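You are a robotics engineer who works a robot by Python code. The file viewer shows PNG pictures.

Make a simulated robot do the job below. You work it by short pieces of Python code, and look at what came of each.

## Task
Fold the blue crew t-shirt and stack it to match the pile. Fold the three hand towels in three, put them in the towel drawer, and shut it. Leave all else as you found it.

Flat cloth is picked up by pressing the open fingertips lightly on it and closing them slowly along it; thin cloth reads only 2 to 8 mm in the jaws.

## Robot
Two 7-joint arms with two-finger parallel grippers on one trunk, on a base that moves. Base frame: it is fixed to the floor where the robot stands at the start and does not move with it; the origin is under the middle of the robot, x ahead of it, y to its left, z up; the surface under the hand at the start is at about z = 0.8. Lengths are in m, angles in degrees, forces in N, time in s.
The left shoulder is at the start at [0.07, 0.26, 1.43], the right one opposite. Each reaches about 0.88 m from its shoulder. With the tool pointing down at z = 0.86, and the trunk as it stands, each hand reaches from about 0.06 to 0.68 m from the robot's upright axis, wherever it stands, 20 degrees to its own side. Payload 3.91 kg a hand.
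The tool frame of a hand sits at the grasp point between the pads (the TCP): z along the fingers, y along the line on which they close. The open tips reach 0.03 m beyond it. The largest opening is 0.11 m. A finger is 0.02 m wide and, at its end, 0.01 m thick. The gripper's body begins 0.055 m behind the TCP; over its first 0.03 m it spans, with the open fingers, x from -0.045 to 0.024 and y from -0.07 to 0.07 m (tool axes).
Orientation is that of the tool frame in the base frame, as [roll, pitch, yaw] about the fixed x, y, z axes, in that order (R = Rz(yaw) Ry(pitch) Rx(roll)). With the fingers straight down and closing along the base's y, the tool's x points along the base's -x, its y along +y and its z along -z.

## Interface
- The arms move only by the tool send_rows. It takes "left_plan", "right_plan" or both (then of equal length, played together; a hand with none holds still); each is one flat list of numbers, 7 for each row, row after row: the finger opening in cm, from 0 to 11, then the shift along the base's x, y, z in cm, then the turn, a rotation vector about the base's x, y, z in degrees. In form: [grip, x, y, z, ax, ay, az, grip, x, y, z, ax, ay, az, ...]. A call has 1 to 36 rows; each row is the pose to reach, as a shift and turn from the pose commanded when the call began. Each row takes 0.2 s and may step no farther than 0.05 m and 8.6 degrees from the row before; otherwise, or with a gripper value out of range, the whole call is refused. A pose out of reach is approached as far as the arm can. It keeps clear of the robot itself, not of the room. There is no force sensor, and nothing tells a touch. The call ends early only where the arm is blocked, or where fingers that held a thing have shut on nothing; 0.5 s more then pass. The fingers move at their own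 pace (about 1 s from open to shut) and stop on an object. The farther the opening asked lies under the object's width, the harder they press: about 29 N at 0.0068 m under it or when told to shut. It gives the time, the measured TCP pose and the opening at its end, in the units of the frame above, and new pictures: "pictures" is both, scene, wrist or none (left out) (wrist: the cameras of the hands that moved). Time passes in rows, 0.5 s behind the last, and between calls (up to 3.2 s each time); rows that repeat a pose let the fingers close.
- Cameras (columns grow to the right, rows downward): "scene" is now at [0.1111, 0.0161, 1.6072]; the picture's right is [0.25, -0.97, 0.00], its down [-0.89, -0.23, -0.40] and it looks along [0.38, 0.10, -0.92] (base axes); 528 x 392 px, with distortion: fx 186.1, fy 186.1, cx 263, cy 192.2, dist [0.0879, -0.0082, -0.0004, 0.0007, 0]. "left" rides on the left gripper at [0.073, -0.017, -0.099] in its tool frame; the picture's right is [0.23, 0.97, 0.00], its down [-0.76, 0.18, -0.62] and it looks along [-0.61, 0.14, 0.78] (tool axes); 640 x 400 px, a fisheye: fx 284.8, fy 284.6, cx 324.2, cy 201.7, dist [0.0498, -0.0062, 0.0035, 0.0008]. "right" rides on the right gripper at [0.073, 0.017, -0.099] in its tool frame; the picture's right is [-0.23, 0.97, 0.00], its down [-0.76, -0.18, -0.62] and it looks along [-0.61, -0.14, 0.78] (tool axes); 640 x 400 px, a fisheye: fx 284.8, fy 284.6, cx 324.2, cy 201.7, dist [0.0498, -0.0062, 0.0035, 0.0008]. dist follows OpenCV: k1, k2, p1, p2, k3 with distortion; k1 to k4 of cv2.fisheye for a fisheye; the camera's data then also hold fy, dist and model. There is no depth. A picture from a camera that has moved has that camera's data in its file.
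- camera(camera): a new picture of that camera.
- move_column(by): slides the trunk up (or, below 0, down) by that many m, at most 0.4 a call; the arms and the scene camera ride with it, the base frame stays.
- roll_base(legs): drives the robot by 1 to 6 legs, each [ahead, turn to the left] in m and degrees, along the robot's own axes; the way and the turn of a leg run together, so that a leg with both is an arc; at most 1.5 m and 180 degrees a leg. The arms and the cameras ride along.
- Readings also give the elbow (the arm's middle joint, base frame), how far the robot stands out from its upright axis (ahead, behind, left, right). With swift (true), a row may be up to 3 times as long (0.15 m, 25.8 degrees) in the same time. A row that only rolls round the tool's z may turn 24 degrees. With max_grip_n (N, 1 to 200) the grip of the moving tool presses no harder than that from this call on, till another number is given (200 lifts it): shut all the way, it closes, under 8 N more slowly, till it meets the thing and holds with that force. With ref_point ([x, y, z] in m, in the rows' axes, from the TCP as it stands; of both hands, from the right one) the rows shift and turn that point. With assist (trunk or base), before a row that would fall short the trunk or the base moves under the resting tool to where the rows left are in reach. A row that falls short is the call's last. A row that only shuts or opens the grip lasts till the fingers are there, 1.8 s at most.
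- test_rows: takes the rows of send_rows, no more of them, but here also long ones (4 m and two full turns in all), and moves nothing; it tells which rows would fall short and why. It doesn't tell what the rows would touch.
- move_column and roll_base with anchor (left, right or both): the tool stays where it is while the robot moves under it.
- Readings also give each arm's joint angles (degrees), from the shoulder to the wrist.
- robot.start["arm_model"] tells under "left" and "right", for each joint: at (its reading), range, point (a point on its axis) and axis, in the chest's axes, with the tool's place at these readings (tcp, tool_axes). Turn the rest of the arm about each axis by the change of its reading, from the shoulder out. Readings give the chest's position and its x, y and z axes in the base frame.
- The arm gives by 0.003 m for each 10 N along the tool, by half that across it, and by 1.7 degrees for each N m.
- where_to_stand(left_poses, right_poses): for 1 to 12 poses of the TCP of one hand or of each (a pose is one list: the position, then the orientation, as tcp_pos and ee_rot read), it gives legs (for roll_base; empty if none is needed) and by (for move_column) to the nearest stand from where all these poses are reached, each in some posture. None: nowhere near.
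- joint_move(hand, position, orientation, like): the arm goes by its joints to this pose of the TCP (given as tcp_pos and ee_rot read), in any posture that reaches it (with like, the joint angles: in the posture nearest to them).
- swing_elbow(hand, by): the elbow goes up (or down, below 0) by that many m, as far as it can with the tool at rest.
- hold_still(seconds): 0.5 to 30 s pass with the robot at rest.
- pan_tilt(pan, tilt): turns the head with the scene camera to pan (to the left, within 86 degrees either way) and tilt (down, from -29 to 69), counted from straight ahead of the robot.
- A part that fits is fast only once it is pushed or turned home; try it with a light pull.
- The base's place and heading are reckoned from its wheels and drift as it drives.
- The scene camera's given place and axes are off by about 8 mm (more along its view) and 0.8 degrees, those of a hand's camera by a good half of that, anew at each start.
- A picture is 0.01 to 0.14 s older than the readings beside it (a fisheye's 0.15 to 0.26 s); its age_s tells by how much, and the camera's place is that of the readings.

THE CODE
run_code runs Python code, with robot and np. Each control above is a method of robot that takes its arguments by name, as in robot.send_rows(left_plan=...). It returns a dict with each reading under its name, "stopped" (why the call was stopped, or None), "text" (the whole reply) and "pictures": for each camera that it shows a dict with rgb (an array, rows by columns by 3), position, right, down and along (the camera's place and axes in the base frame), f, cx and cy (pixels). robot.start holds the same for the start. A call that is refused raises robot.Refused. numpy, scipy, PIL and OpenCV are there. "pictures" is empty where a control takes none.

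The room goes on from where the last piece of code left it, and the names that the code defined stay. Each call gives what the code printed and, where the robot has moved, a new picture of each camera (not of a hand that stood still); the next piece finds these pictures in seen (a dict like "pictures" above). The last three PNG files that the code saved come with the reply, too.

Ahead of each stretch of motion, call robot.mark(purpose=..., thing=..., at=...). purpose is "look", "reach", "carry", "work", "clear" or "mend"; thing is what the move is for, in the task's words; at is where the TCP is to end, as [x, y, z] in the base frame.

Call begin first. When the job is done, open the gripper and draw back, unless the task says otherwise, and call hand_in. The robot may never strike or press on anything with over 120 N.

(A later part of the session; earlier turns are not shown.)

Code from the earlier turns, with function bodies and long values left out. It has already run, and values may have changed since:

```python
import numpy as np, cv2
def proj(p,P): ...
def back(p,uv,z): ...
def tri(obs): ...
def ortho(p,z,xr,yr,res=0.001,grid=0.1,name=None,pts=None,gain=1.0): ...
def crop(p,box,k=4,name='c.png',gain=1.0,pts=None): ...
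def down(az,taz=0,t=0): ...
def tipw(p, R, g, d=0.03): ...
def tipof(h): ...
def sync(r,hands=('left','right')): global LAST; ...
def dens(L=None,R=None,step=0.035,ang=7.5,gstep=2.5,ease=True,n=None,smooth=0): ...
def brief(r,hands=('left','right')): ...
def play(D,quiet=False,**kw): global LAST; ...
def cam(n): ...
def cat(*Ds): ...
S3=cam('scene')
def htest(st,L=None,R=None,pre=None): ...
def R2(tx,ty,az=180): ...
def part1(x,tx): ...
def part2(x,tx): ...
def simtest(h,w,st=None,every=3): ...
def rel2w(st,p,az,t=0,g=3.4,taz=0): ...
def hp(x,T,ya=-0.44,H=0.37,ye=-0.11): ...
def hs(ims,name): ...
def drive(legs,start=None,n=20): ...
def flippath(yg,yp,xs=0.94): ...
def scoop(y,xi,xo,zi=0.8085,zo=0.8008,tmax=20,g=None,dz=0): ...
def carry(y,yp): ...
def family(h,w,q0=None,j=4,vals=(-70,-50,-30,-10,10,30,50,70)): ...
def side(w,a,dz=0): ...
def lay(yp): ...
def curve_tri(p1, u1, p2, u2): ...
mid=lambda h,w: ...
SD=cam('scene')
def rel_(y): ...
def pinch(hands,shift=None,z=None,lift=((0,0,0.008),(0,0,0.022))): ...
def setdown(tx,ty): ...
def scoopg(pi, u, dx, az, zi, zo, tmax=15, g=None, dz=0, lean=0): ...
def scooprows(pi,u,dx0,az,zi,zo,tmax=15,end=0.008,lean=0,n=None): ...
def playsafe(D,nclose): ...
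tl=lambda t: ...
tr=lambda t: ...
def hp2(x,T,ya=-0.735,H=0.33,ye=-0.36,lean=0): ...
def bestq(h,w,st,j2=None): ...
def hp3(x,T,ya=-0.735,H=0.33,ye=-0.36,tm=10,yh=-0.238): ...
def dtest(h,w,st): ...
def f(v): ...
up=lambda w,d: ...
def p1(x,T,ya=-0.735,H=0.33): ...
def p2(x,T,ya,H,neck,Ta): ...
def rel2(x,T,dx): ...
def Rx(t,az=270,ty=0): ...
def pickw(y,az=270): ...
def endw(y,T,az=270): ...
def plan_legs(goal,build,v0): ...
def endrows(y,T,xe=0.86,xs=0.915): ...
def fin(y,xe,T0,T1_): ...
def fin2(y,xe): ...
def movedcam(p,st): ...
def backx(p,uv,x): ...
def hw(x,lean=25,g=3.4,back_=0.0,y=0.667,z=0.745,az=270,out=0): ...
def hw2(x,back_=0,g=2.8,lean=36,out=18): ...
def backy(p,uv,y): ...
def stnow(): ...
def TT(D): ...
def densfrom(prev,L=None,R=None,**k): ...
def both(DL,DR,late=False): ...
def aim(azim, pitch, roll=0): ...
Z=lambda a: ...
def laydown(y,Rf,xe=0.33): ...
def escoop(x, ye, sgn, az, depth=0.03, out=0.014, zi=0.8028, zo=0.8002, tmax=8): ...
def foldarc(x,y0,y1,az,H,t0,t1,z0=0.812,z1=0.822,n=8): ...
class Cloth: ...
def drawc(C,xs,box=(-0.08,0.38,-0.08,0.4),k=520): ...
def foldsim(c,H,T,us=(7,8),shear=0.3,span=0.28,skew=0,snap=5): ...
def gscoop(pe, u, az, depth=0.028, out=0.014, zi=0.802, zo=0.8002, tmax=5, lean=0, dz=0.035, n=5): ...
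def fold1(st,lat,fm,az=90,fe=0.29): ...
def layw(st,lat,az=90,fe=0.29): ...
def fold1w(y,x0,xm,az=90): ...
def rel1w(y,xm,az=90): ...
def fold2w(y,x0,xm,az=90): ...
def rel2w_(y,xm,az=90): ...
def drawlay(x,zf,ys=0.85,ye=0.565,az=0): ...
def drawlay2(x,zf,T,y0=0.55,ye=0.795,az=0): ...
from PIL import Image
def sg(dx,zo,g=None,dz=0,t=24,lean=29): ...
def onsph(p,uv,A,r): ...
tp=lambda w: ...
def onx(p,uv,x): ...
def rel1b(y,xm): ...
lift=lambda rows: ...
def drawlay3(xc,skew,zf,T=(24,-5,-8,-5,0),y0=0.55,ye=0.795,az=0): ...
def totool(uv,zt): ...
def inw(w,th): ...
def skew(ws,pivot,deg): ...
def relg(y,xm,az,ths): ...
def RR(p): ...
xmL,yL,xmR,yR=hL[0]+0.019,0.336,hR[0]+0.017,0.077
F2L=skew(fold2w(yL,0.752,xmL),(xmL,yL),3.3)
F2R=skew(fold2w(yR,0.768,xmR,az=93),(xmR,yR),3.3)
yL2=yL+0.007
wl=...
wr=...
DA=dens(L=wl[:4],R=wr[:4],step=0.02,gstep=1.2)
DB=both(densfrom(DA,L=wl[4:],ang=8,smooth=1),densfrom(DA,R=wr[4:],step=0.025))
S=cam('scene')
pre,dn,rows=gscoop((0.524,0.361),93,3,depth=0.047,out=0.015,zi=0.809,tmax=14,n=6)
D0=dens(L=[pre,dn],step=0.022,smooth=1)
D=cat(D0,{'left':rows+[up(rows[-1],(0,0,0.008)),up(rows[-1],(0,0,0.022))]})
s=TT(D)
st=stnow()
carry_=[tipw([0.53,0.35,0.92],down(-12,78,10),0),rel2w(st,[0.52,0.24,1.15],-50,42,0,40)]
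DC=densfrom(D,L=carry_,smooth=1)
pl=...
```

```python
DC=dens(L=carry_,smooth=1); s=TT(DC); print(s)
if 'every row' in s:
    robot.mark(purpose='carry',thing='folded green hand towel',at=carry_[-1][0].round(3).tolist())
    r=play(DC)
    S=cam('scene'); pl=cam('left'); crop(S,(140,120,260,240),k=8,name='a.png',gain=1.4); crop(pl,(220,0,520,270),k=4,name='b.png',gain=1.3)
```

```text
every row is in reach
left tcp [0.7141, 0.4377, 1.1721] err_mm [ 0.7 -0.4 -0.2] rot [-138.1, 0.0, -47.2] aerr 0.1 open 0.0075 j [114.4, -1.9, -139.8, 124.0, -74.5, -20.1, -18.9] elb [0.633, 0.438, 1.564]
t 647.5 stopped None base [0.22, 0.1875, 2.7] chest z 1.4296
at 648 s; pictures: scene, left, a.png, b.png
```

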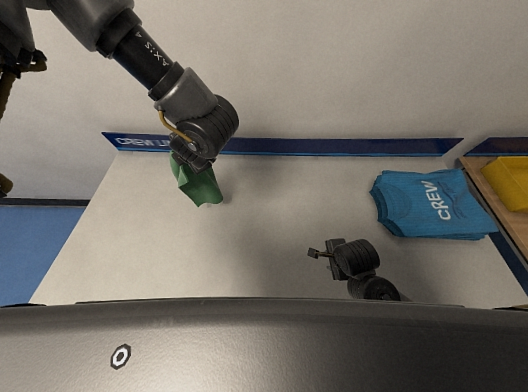

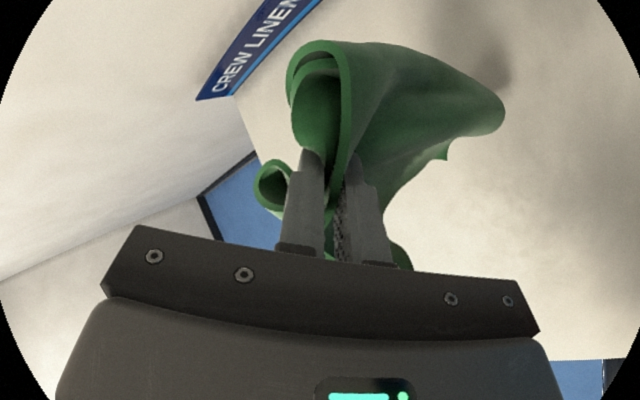

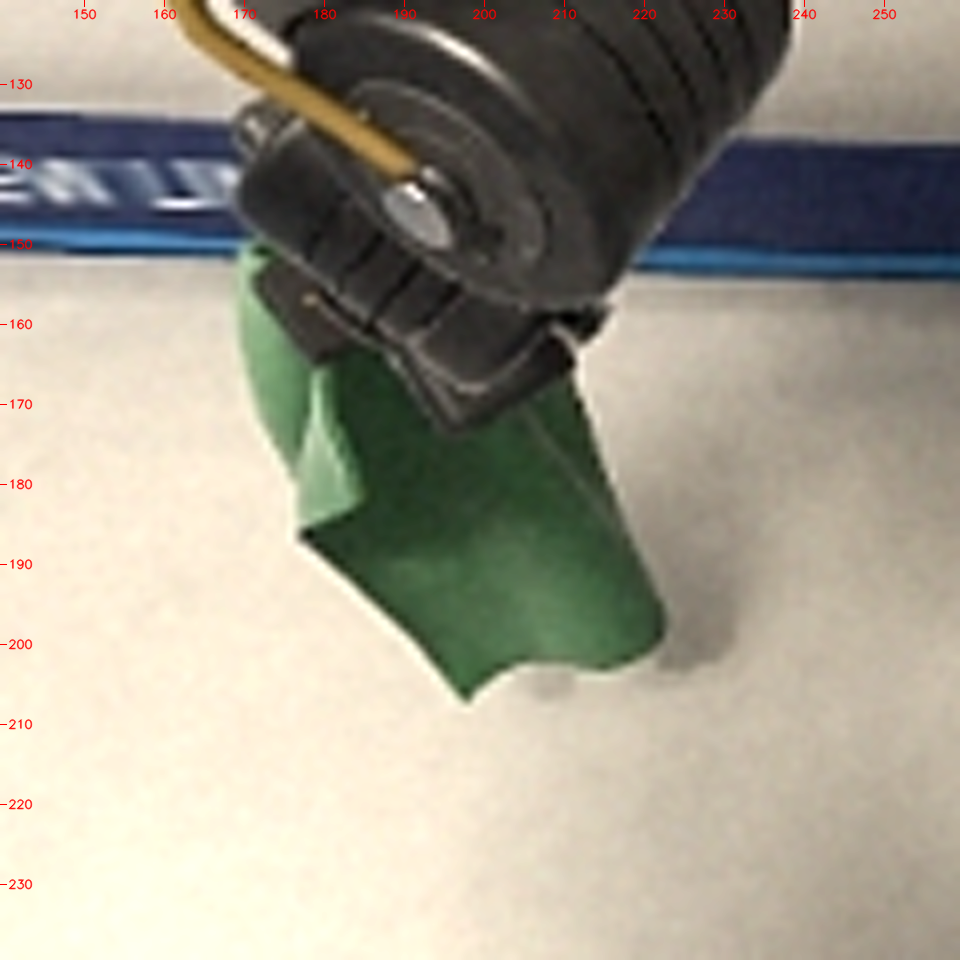

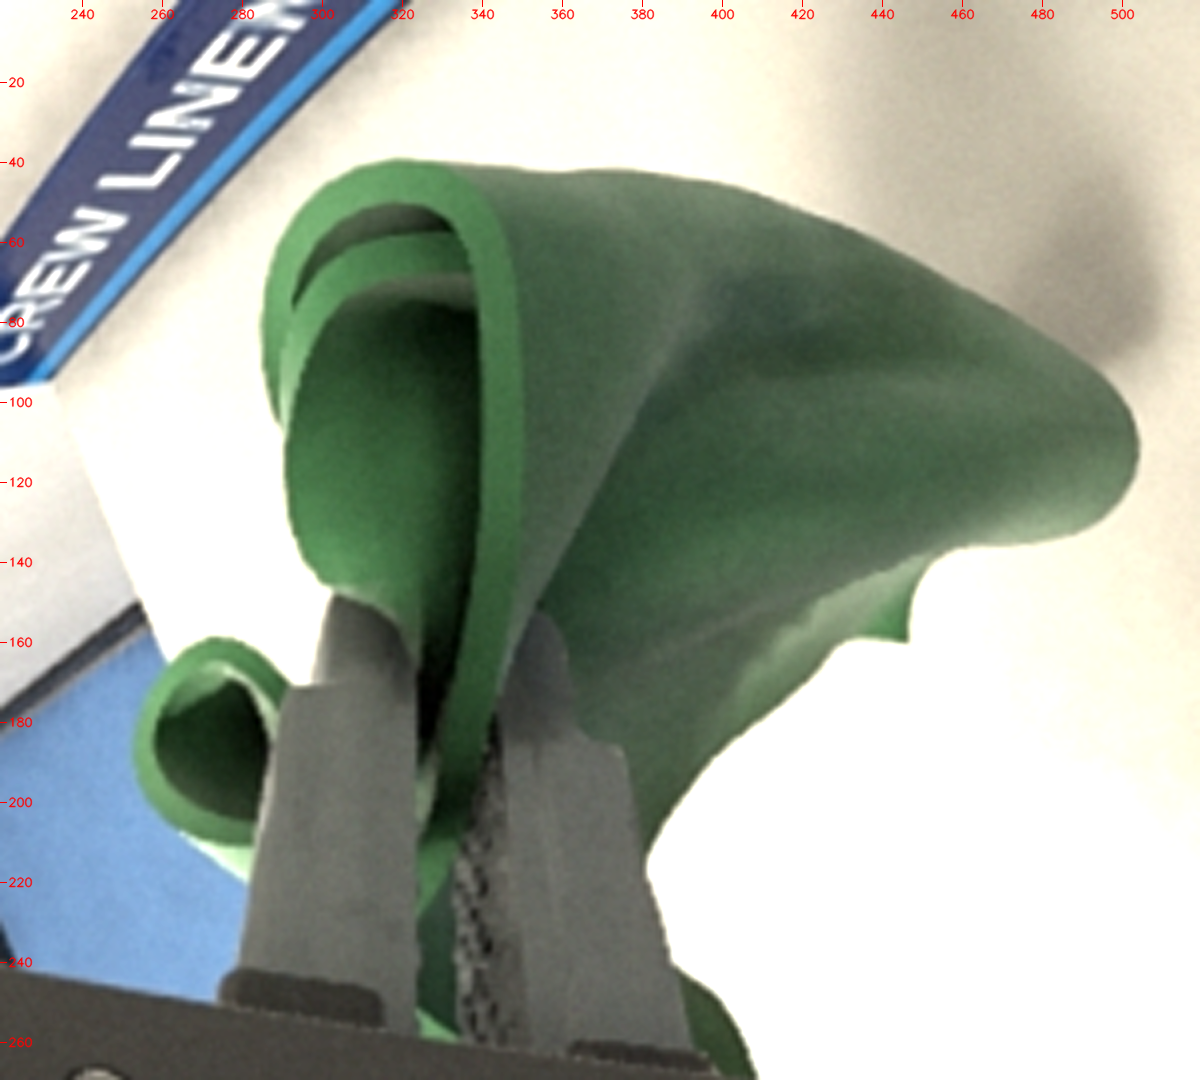

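```python
legs=[[-0.15,-2.7],[-0.014,52]]; drive(legs)
robot.mark(purpose='carry',thing='folded green hand towel',at=[0.19,0.72,1.17])
r=robot.roll_base(legs=legs); sync(r); brief(r)
```

```text
end [ 0.058  0.178 52.   ] mast max x 0.167 nearest leg 0.763
left tcp [0.1876, 0.7186, 1.1715] err_mm [0. 0. 0.] rot [-138.0, 0.2, 3.0] aerr 0.0 open 0.0075 j [114.3, -2.1, -139.8, 123.8, -74.7, -19.8, -18.9] elb [0.1361, 0.655, 1.564]
right tcp [0.3923, 0.25, 0.9289] err_mm [0. 0. 0.] rot [172.2, 1.2, 147.9] aerr 0.0 open 0.0357 j [-13.4, 29.5, -45.5, 129.8, 35.8, -95.7, 101.4] elb [0.409, -0.067, 1.094]
t 651.8 stopped None base [0.0612, 0.1798, 52.9] chest z 1.4296
at 652 s; pictures: scene, right, left
```

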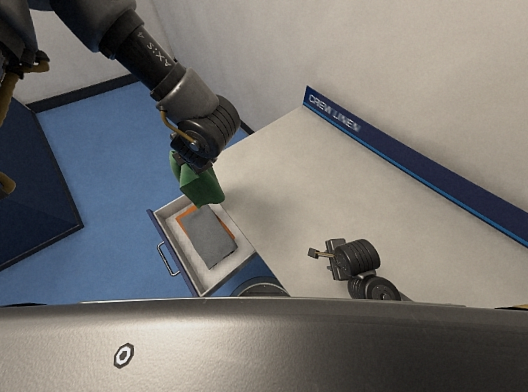

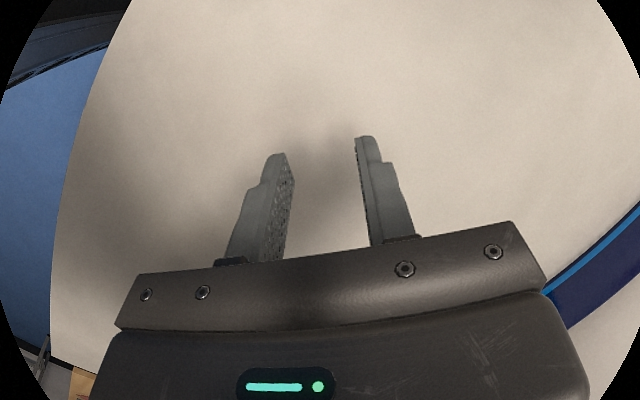

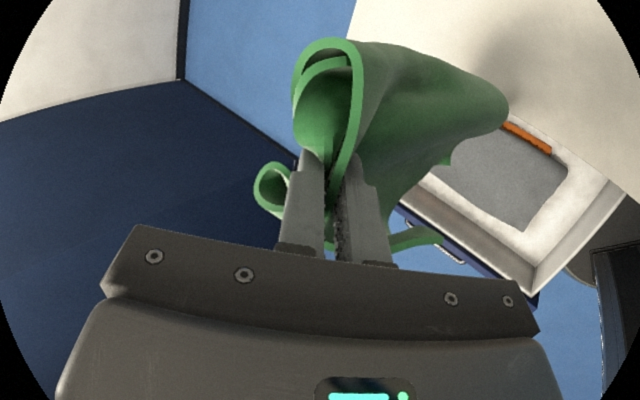

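```python
S=cam('scene'); pl=cam('left')
ortho(S,0.69,(-0.15,0.35),(0.35,1.0),res=0.0007,grid=0.05,name='a.png',gain=1.2)
crop(S,(140,130,260,290),k=7,name='b.png',gain=1.4); Image.fromarray(pl['rgb']).save('c.png'); print(tipof('left'))
```

```text
[0.1865 0.7386 1.1492]
at 654 s; pictures: a.png, b.png, c.png
```

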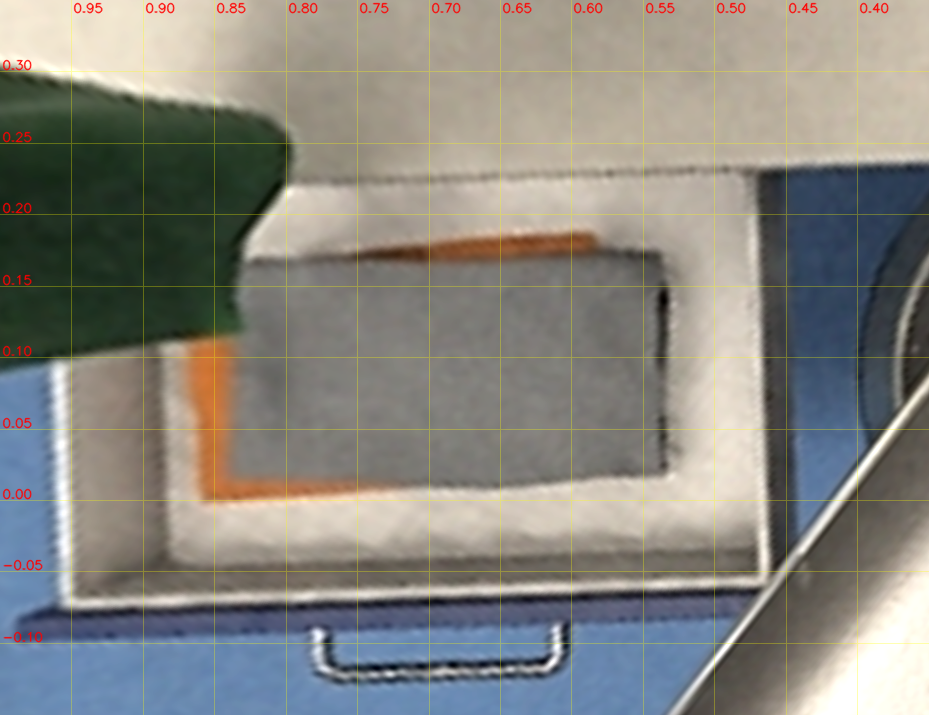

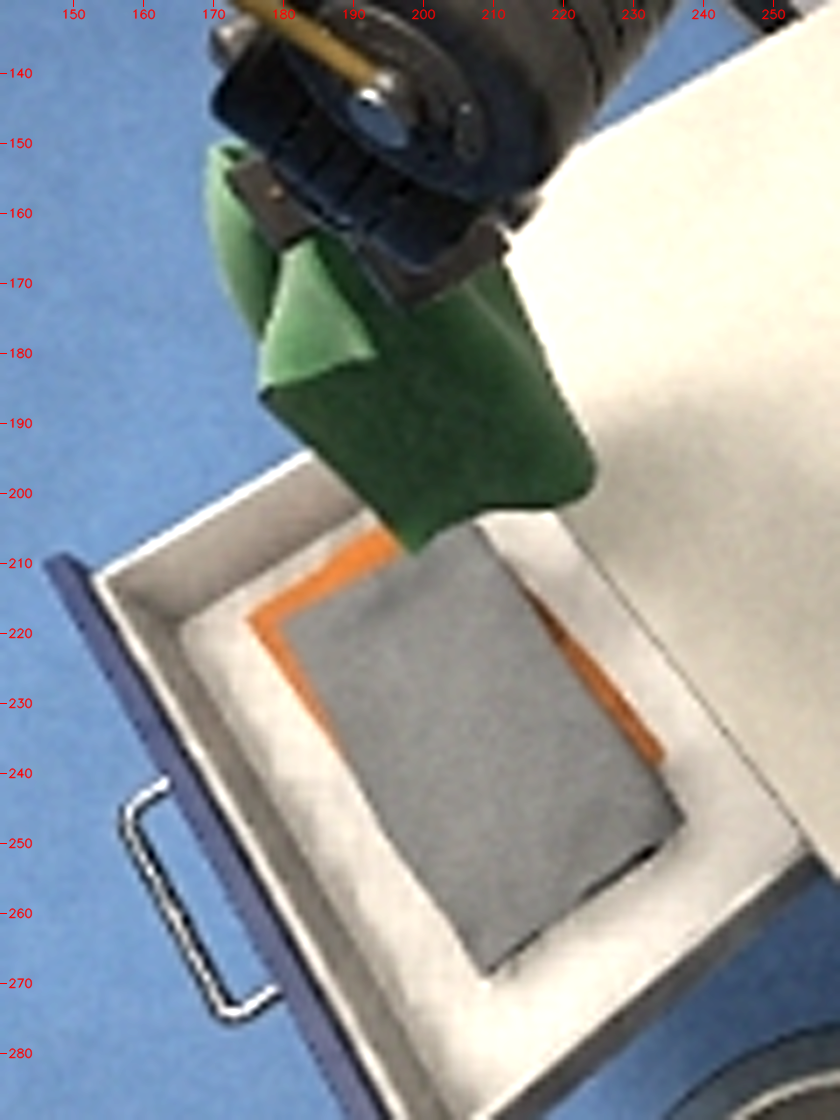

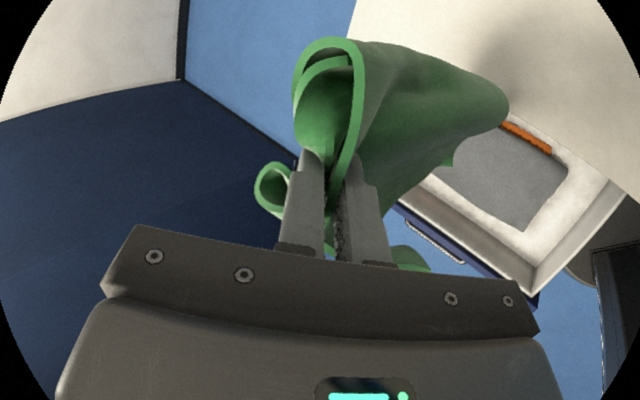

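```python
print(tri([(S,(198.5,208.5)),(pl,(451,165))]),tri([(S,(224.5,197)),(pl,(508,108))]))
zf=0.693; x=0.09; y0=0.548; ye=0.793; az=3
w=[tipw([x+0.02,0.66,zf+0.42],R2(0,22,az),0),tipw([x,y0+0.005,zf+0.355],R2(0,4,az),0),tipw([x,y0-0.018,zf+0.31],R2(0,-4,az),0),tipw([x,y0+0.018,zf+0.268],R2(0,-6,az),0),tipw([x,y0+0.068,zf+0.212],R2(0,-8,az),0),tipw([x,y0+0.158,zf+0.11],R2(0,-5,az),0),tipw([x,ye,zf+0.025],R2(0,0,az),0)]
D=dens(L=w,smooth=1,step=0.03); print(TT(D),len(D['left']))
for q in D['left']: print(tp(q).round(3))
```

```text
(array([0.1214, 0.717 , 0.8852]), [[-0.5, -0.1], [1.4, -0.4]]) (array([0.2308, 0.6892, 0.9032]), [[-1.1, 0.1], [3.2, -2.0]])
every row is in reach 24
[0.176 0.728 1.144]
[0.156 0.708 1.134]
[0.136 0.687 1.125]
[0.118 0.665 1.114]
[0.107 0.641 1.101]
[0.102 0.615 1.085]
[0.097 0.589 1.07 ]
[0.093 0.565 1.052]
[0.09  0.545 1.031]
[0.09  0.539 1.006]
[0.09  0.548 0.983]
[0.09  0.566 0.962]
[0.09  0.585 0.94 ]
[0.09  0.604 0.919]
[0.09  0.623 0.897]
[0.09  0.642 0.876]
[0.09  0.661 0.854]
[0.09  0.68  0.832]
[0.09  0.7   0.811]
[0.09 0.72 0.79]
[0.09  0.741 0.769]
[0.09  0.762 0.749]
[0.09  0.783 0.728]
[0.09  0.793 0.718]
at 656 s; pictures: scene
```

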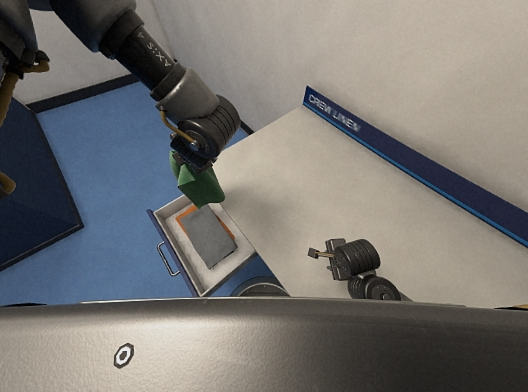

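```python
x=0.097; y0=0.541; ye=0.796
w=[tipw([x+0.02,0.66,zf+0.42],R2(0,22,az),0),tipw([x,y0+0.005,zf+0.355],R2(0,4,az),0),tipw([x,y0-0.018,zf+0.31],R2(0,-4,az),0),tipw([x,y0+0.018,zf+0.268],R2(0,-6,az),0),tipw([x-0.001,y0+0.068,zf+0.212],R2(0,-8,az),0),tipw([x-0.003,y0+0.16,zf+0.11],R2(0,-5,az),0),tipw([x-0.006,ye,zf+0.025],R2(0,0,az),0)]
D=dens(L=w,smooth=1,step=0.03); s=TT(D); print(s)
if 'every row' in s:
    robot.mark(purpose='carry',thing='folded green hand towel into the drawer',at=w[-1][0].round(3).tolist())
    r=play(D)
    S=cam('scene'); pl=cam('left'); ortho(S,0.70,(-0.15,0.35),(0.35,1.0),res=0.0007,grid=0.05,name='a.png',gain=1.2); Image.fromarray(pl['rgb']).resize((1280,800),Image.LANCZOS).save('l.png')
```

```text
every row is in reach
left tcp [0.0907, 0.7949, 0.7485] err_mm [-0.3 -1.1  0.5] rot [179.8, 0.1, 3.2] aerr 0.3 open 0.0074 j [53.4, 18.3, -123.7, 34.6, -35.1, 10.1, -107.0] elb [-0.007, 0.677, 1.197]
t 661.4 stopped None base [0.0612, 0.1797, 52.9] chest z 1.4295
at 661 s; pictures: scene, left, a.png, l.png
```

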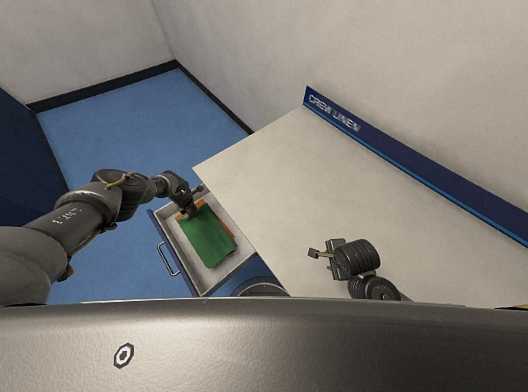

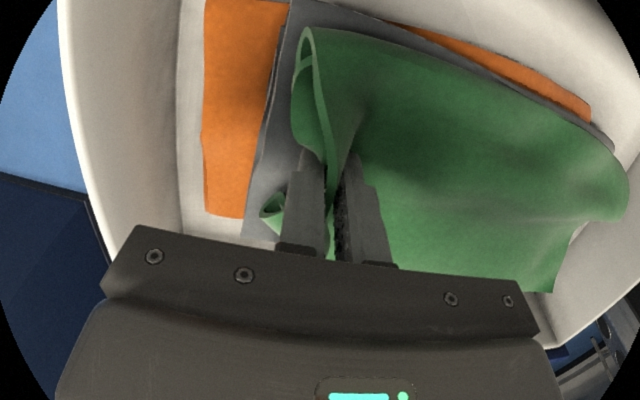

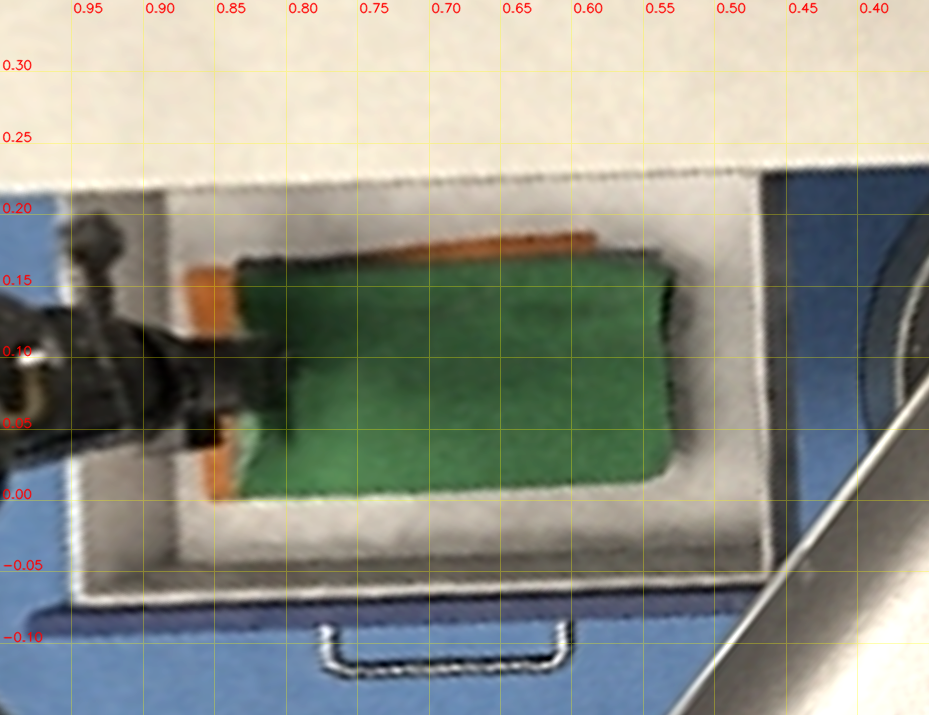

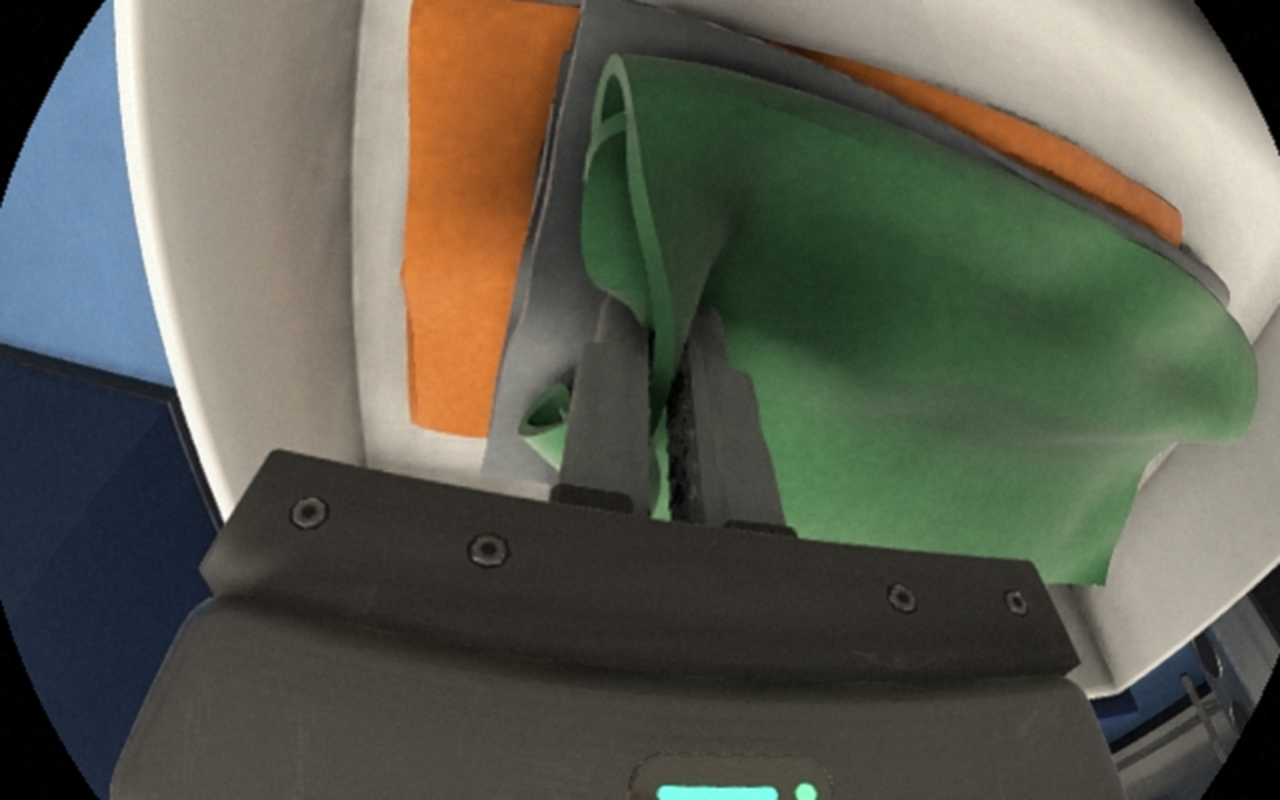

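```python
x0=0.091
wr_=[tipw([x0,ye+0.012,zf+0.025],R2(0,1,3),3.2),tipw([x0-0.001,ye+0.032,zf+0.03],R2(0,2,3),4.2),tipw([x0-0.001,ye+0.036,zf+0.058],R2(0,4,3),4.2),tipw([x0,ye+0.01,0.80],R2(0,4,3),4.0),tipw([0.06,0.76,0.86],R2(0,4,-5),3.6)]
D=dens(L=wr_,step=0.028,gstep=1.2); s=TT(D); print(s,len(D['left']))
if 'every row' in s:
    robot.mark(purpose='clear',thing='folded green hand towel',at=wr_[-1][0].round(3).tolist())
    r=play(D)
```

```text
every row is in reach 11
left tcp [0.0605, 0.7572, 0.8904] err_mm [ 0.5 -0.7  0.5] rot [-175.9, 0.3, -4.9] aerr 0.2 open 0.035 j [71.7, 40.2, -121.5, 89.9, -46.0, -18.0, -99.7] elb [-0.11, 0.756, 1.318]
t 664.3 stopped None base [0.0612, 0.1797, 52.9] chest z 1.4295
at 664 s; pictures: scene, left
```

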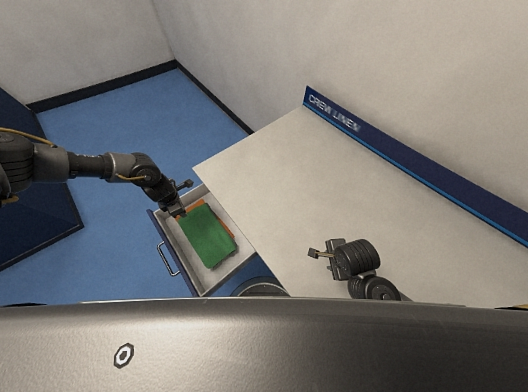

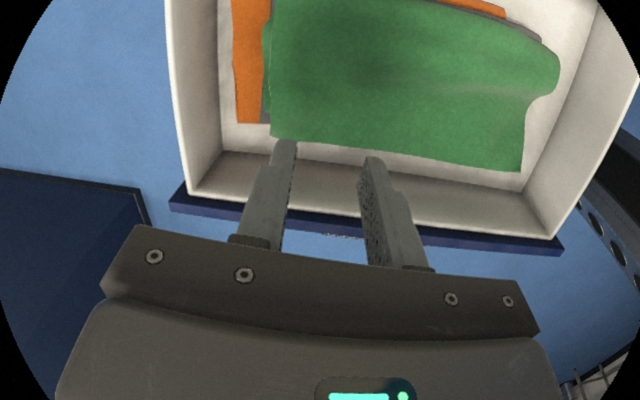

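```python
S=cam('scene'); pl=cam('left'); ortho(S,0.705,(-0.15,0.35),(0.35,1.0),res=0.0007,grid=0.05,name='a.png',gain=1.2); Image.fromarray(pl['rgb']).resize((1280,800),Image.LANCZOS).save('l.png'); crop(S,(165,195,250,280),k=11,name='b.png',gain=1.5)
```

```text
at 664 s; pictures: a.png, l.png, b.png
```

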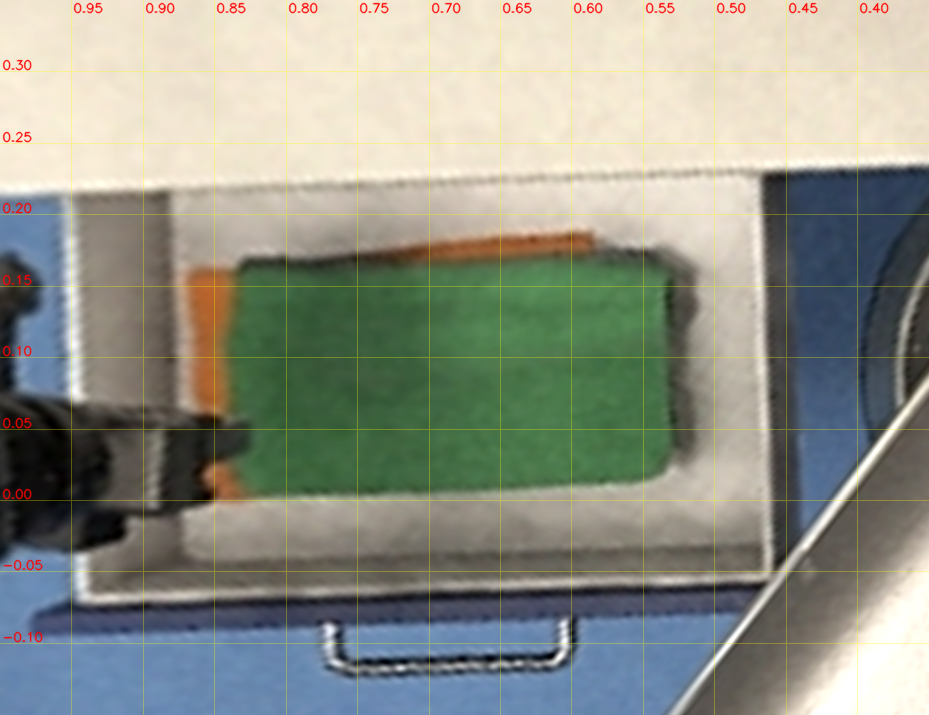

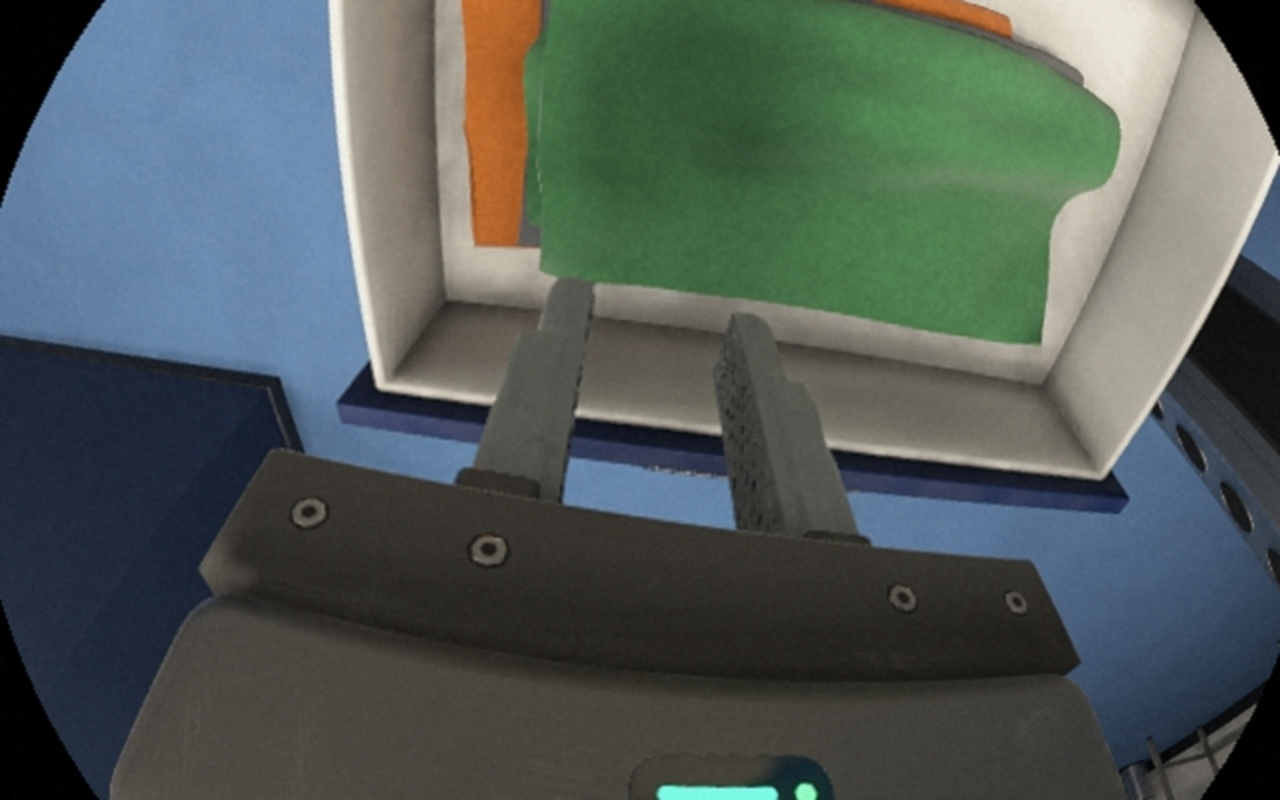

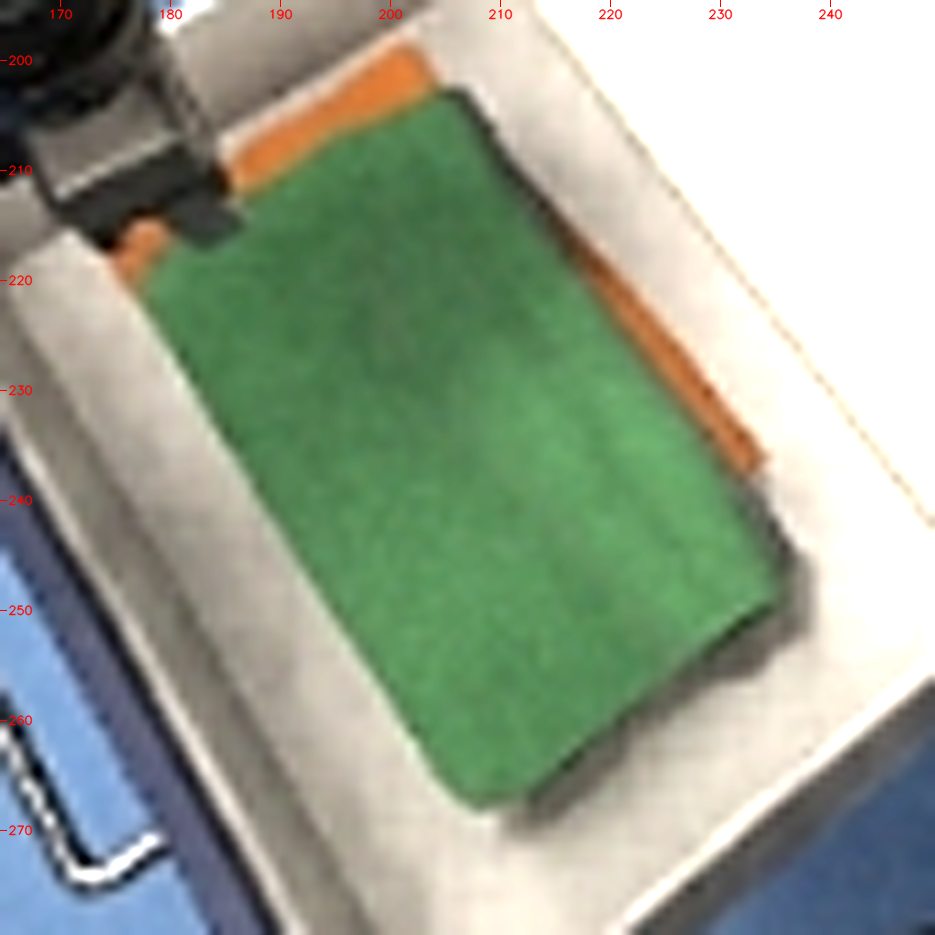

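```python
for uv in [(158,246.5),(165,261),(171.5,273.5)]: print('bar',back(S,uv,0.724).round(4))
for uv in [(255,250),(235,223),(217,199),(195,168.5)]: print('edge',back(S,uv,0.80).round(4))
crop(S,(140,200,210,300),k=9,name='a.png',gain=1.3)
sk=2.0; e1=np.array([np.cos(np.radians(sk)),np.sin(np.radians(sk)),0])
Rh=down(sk,sk,22); P0=np.array([-0.122,0.668,0.709])
w=[tipw([-0.08,0.705,0.84],down(0,0,14),3.4),tipw(P0+[-0.028,0.003,0.065],Rh,3.4),tipw(P0-0.018*e1,Rh,3.4)]
D=dens(L=w,smooth=1); D2=densfrom(D,L=[tipw(P0+0.295*e1,Rh,3.4)],step=0.03); print(TT(D),TT(cat(D,D2)))
```

```text
bar [-0.1098  0.7505  0.724 ]
bar [-0.1094  0.6715  0.724 ]
bar [-0.1071  0.6068  0.724 ]
edge [0.2199 0.4523 0.8   ]
edge [0.2173 0.6028 0.8   ]
edge [0.2146 0.7585 0.8   ]
edge [0.2156 0.9869 0.8   ]
every row is in reach every row is in reach
at 664 s; pictures: scene, a.png
```

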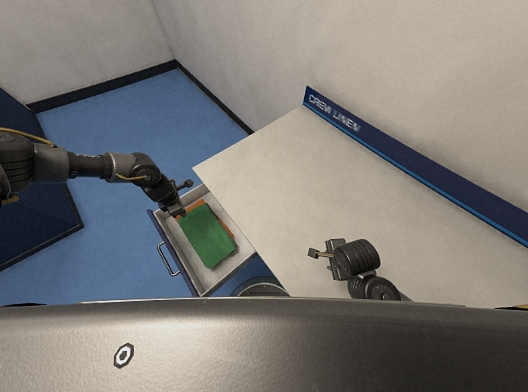

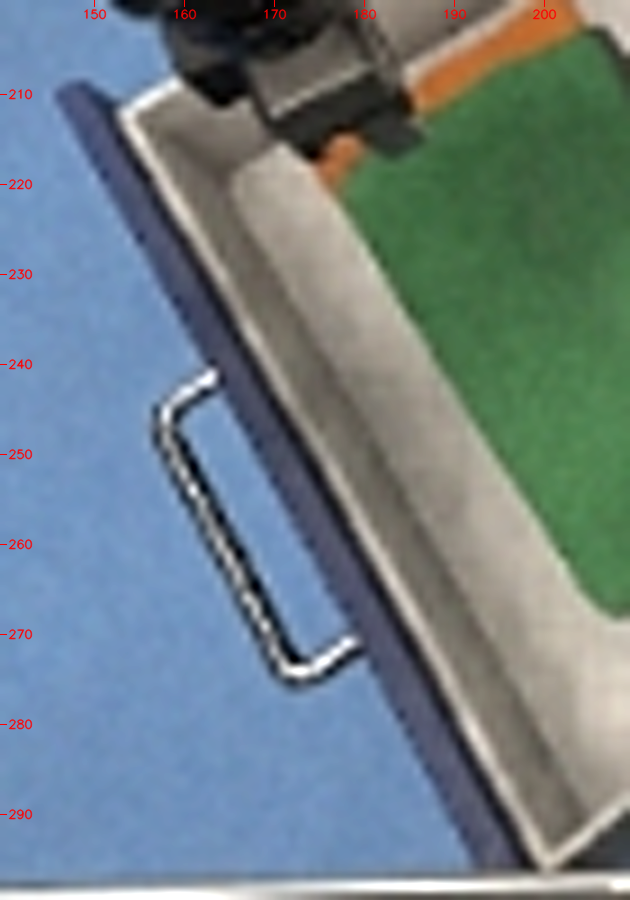

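```python
sk=1.2; e1=np.array([np.cos(np.radians(sk)),np.sin(np.radians(sk)),0])
Rh=down(sk,sk,22); P0=np.array([-0.121,0.678,0.709])
w=[tipw([-0.085,0.71,0.84],down(0,0,14),3.4),tipw(P0+[-0.03,0.004,0.07],Rh,3.4),tipw(P0-0.018*e1,Rh,3.4)]
D=dens(L=w,smooth=1); s=TT(D); print(s,[tp(q).round(3).tolist() for q in D['left']])
if 'every row' in s:
    robot.mark(purpose='reach',thing='handle of the towel drawer',at=w[-1][0].round(3).tolist())
    r=play(D)
```

```text
every row is in reach [[0.045, 0.755, 0.858], [0.015, 0.745, 0.854], [-0.014, 0.734, 0.85], [-0.044, 0.724, 0.845], [-0.073, 0.714, 0.839], [-0.098, 0.704, 0.826], [-0.121, 0.695, 0.807], [-0.139, 0.686, 0.784], [-0.145, 0.681, 0.757], [-0.142, 0.679, 0.725], [-0.139, 0.678, 0.709]]
left tcp [-0.1503, 0.6763, 0.7374] err_mm [-0.1 -1.1  0.6] rot [179.9, -21.9, 1.5] aerr 0.3 open 0.035 j [32.5, 55.0, -121.7, 70.0, 12.7, 3.1, -123.8] elb [-0.27, 0.663, 1.22]
t 667.0 stopped None base [0.0612, 0.1797, 52.9] chest z 1.4295
at 667 s; pictures: scene, left
```

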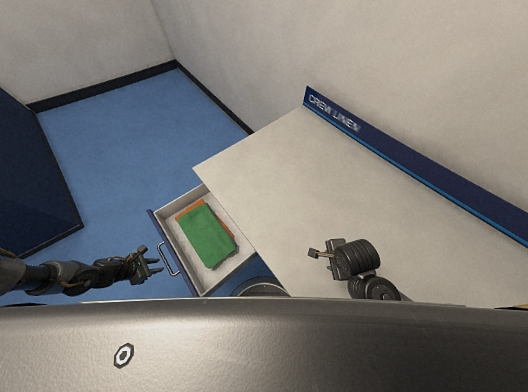

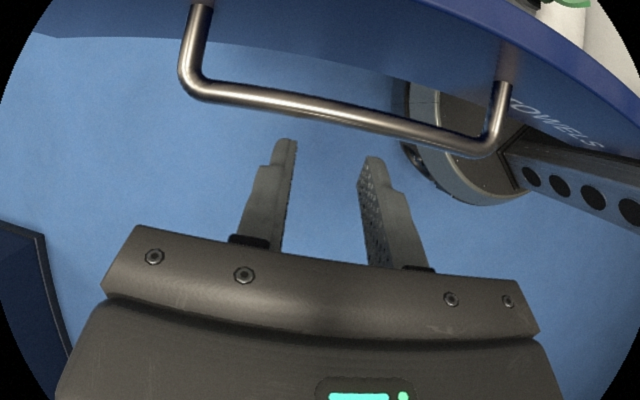

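```python
pl=cam('left'); S=cam('scene'); Image.fromarray(pl['rgb']).resize((1280,800),Image.LANCZOS).save('l.png')
print([proj(pl,np.array([-0.1094,y_,0.724])).round(1) for y_ in (0.62,0.678,0.735)])
```

```text
[array([449.8, 139.7]), array([343.2, 107.4]), array([223.7,  81.2])]
at 667 s; pictures: l.png
```

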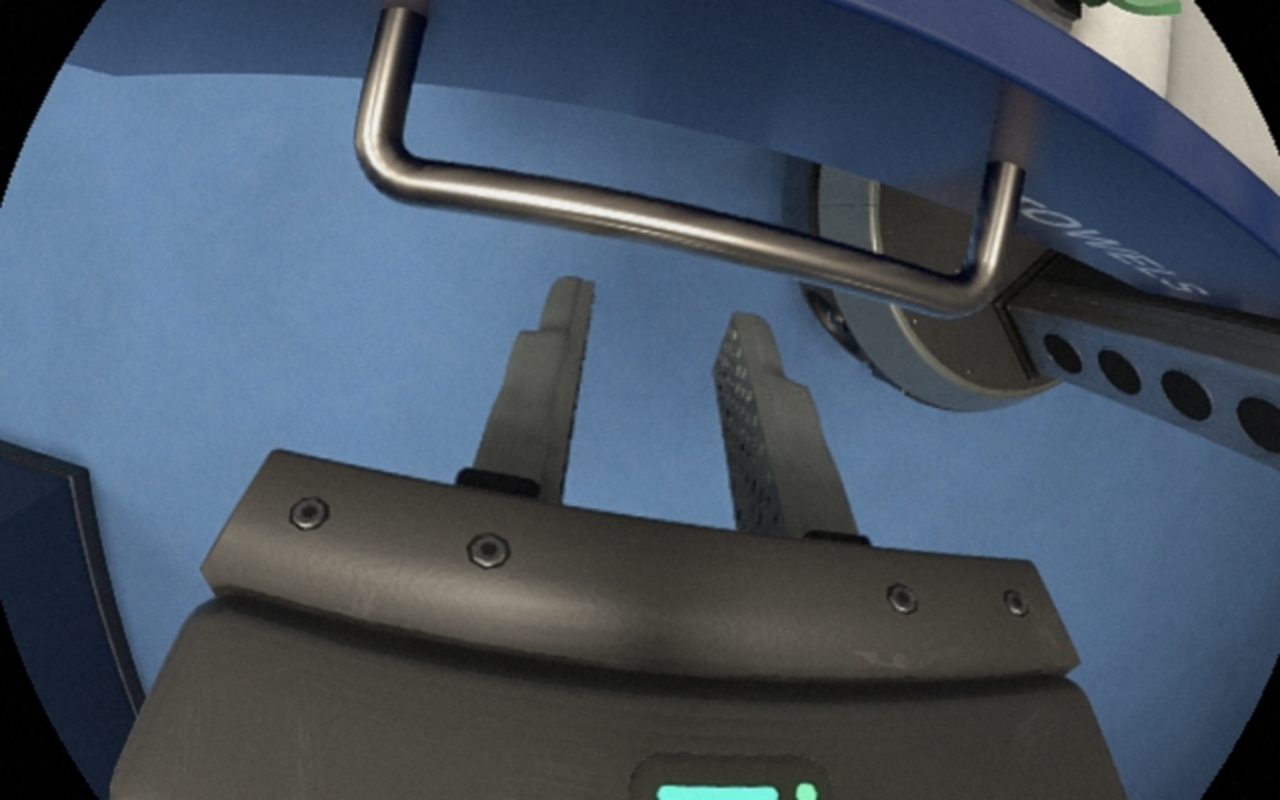

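```python
bx=back(pl,(343,115),0.724); print(bx.round(4), back(pl,(192,85),0.724).round(4), back(pl,(486,146),0.724).round(4))
P0=np.array([bx[0]-0.011,0.678,0.709])
ds=[-0.004,0.006,0.024,0.05,0.08,0.11,0.14,0.17,0.20,0.228,0.252,0.268,0.278,0.284]
D={'left':[tipw(P0+d_*e1,Rh,3.4) for d_ in ds]}; s=TT(D); print(s)
if 'every row' in s:
    robot.mark(purpose='work',thing='towel drawer: push it shut',at=D['left'][-1][0].round(3).tolist())
    r=play(D)
    pl=cam('left'); S=cam('scene'); Image.fromarray(pl['rgb']).resize((1280,800),Image.LANCZOS).save('l.png'); crop(S,(170,160,290,290),k=7,name='a.png',gain=1.3)
```

```text
[-0.1129  0.6772  0.724 ] [-0.1137  0.7501  0.724 ] [-0.1059  0.5964  0.724 ]
every row is in reach
left tcp [0.1493, 0.6831, 0.737] err_mm [ 0.5 -0.6  0.2] rot [-179.9, -22.1, 1.1] aerr 0.1 open 0.035 j [45.3, 28.5, -113.1, 63.2, -11.7, -9.3, -112.1] elb [-0.084, 0.677, 1.177]
t 670.4 stopped None base [0.0612, 0.1798, 52.9] chest z 1.4295
at 670 s; pictures: scene, left, l.png, a.png
```

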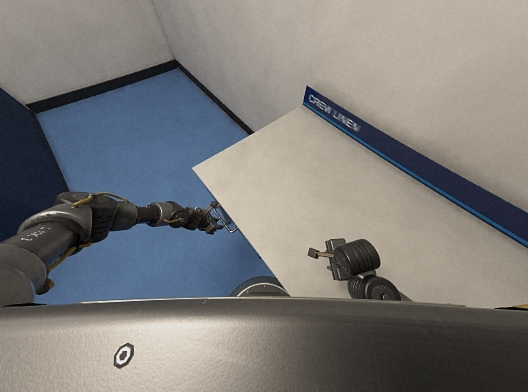

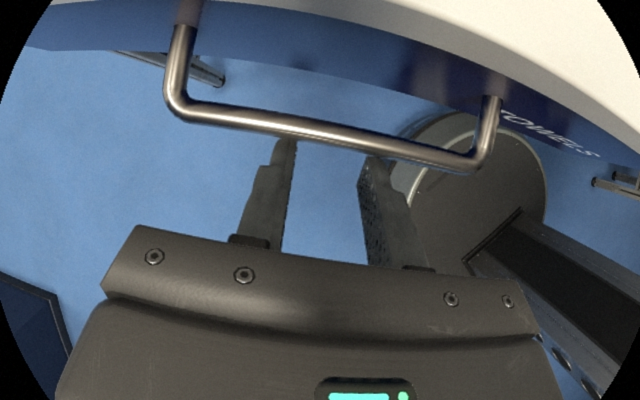

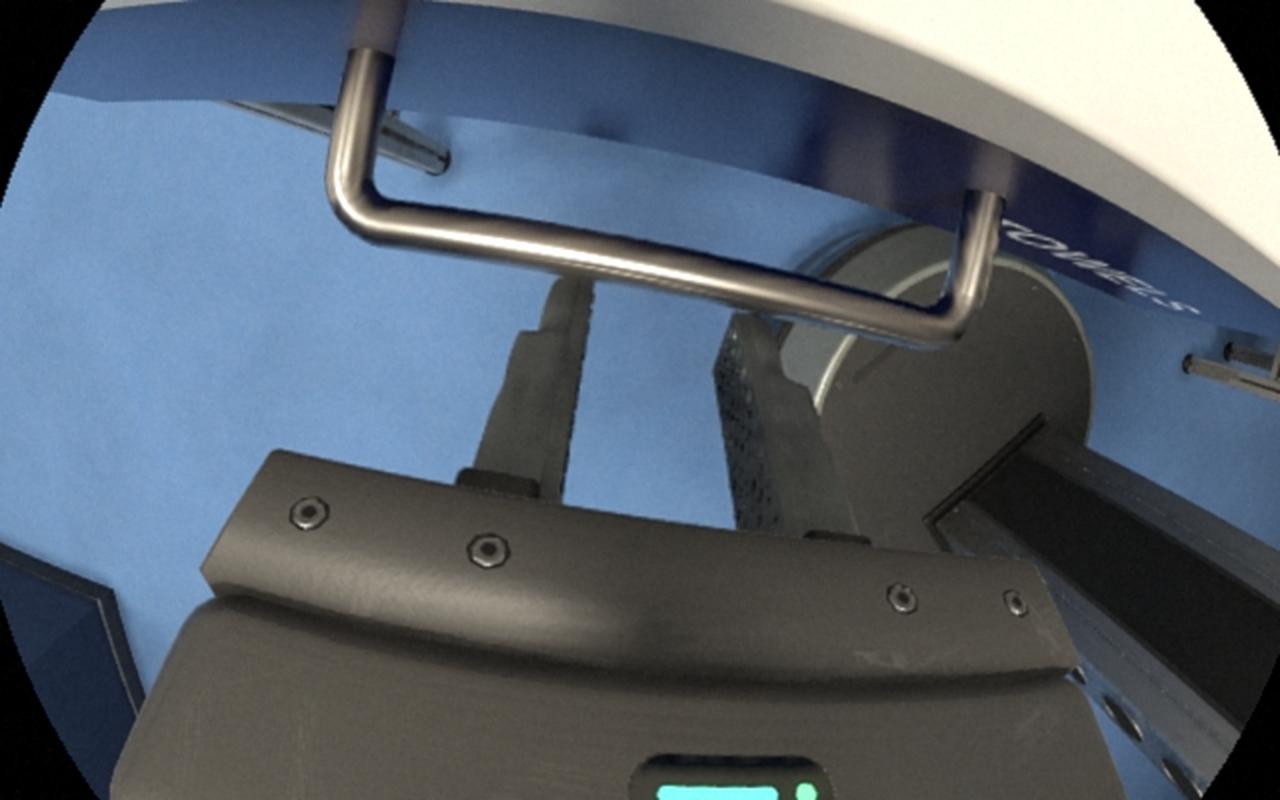

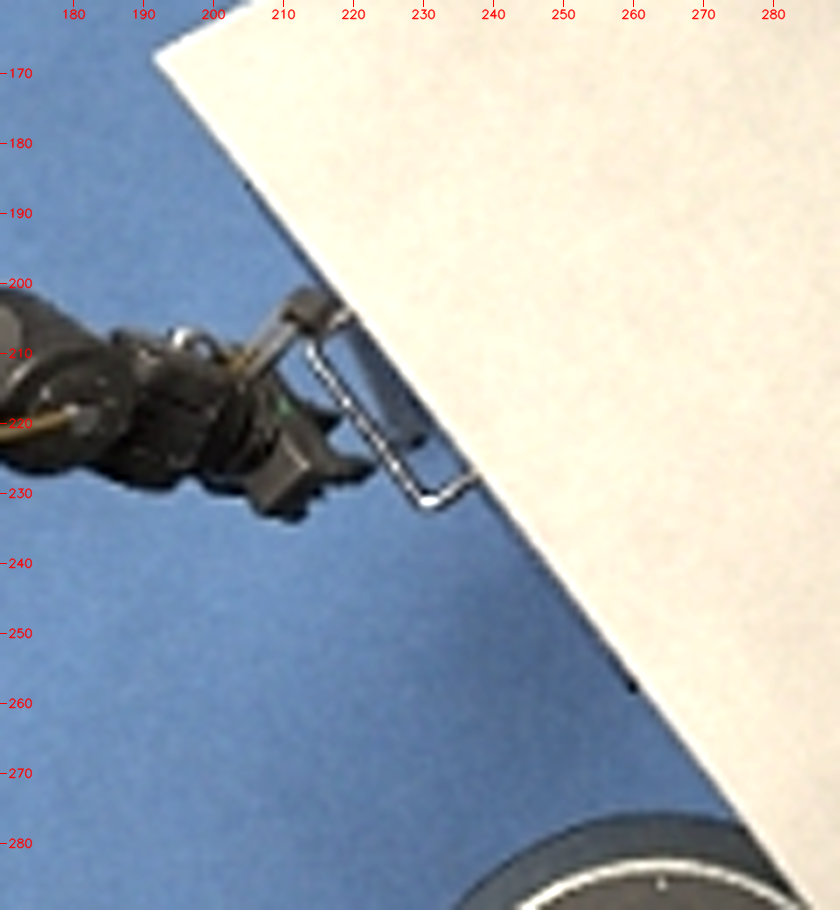

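```python
pl=cam('left'); S=cam('scene')
print('bar',back(pl,(335,134.5),0.724).round(4),'post',back(pl,(186,25),0.724).round(4),back(pl,(493,97),0.724).round(4),'tip',tipof('left'))
print('edge',back(pl,(450,33),0.80).round(4),back(pl,(540,92),0.80).round(4))
print('S bar',back(S,(222,221),0.724).round(4),'S edge',back(S,(230,216.3),0.80).round(4))
for k in ['HL','HR','S1','S2','S2c','pA','S3','SD','S0','Sv','SP','S_a']:
    v=globals()[k]; print(k,v['rgb'].shape,np.round(v['position'],3),np.round(v['along'],2))
st0=robot.start['pictures']; print(st0.keys())
hs([SD['rgb'],S3['rgb']],'a.png')
```

```text
bar [0.1767 0.6855 0.724 ] post [0.2144 0.767  0.724 ] [0.2199 0.6074 0.724 ] tip [0.16   0.6839 0.709 ]
edge [0.2074 0.6764 0.8   ] [0.2043 0.6471 0.8   ]
S bar [0.1793 0.6807 0.724 ] S edge [0.2164 0.6441 0.8   ]
HL (392, 528, 3) [0.074 0.088 1.641] [ 0.19  0.72 -0.67]
HR (392, 528, 3) [ 0.081 -0.086  1.641] [ 0.25 -0.7  -0.67]
S1 (392, 528, 3) [0.122 0.    1.615] [ 0.5  -0.   -0.87]
S2 (392, 528, 3) [ 0.122 -0.     1.615] [ 0.5   0.   -0.87]
S2c (392, 528, 3) [0.13  0.003 1.601] [ 0.5   0.   -0.87]
pA (400, 640, 3) [0.293 0.373 0.969] [ 0.14 -0.6  -0.79]
S3 (392, 528, 3) [0.298 0.002 1.6  ] [ 0.5   0.   -0.87]
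SD (392, 528, 3) [-0.177  0.01   1.6  ] [ 0.5   0.06 -0.87]
S0 (392, 528, 3) [ 0.257 -0.193  1.601] [ 0.38 -0.33 -0.87]
Sv (392, 528, 3) [0.131 0.219 1.6  ] [ 0.5   0.02 -0.87]
SP (392, 528, 3) [ 0.332 -0.345  1.598] [ 0.49 -0.09 -0.87]
S_a (392, 528, 3) [0.109 0.33  1.598] [ 0.38  0.32 -0.87]
dict_keys(['scene', 'right', 'left'])
at 671 s; pictures: a.png
```

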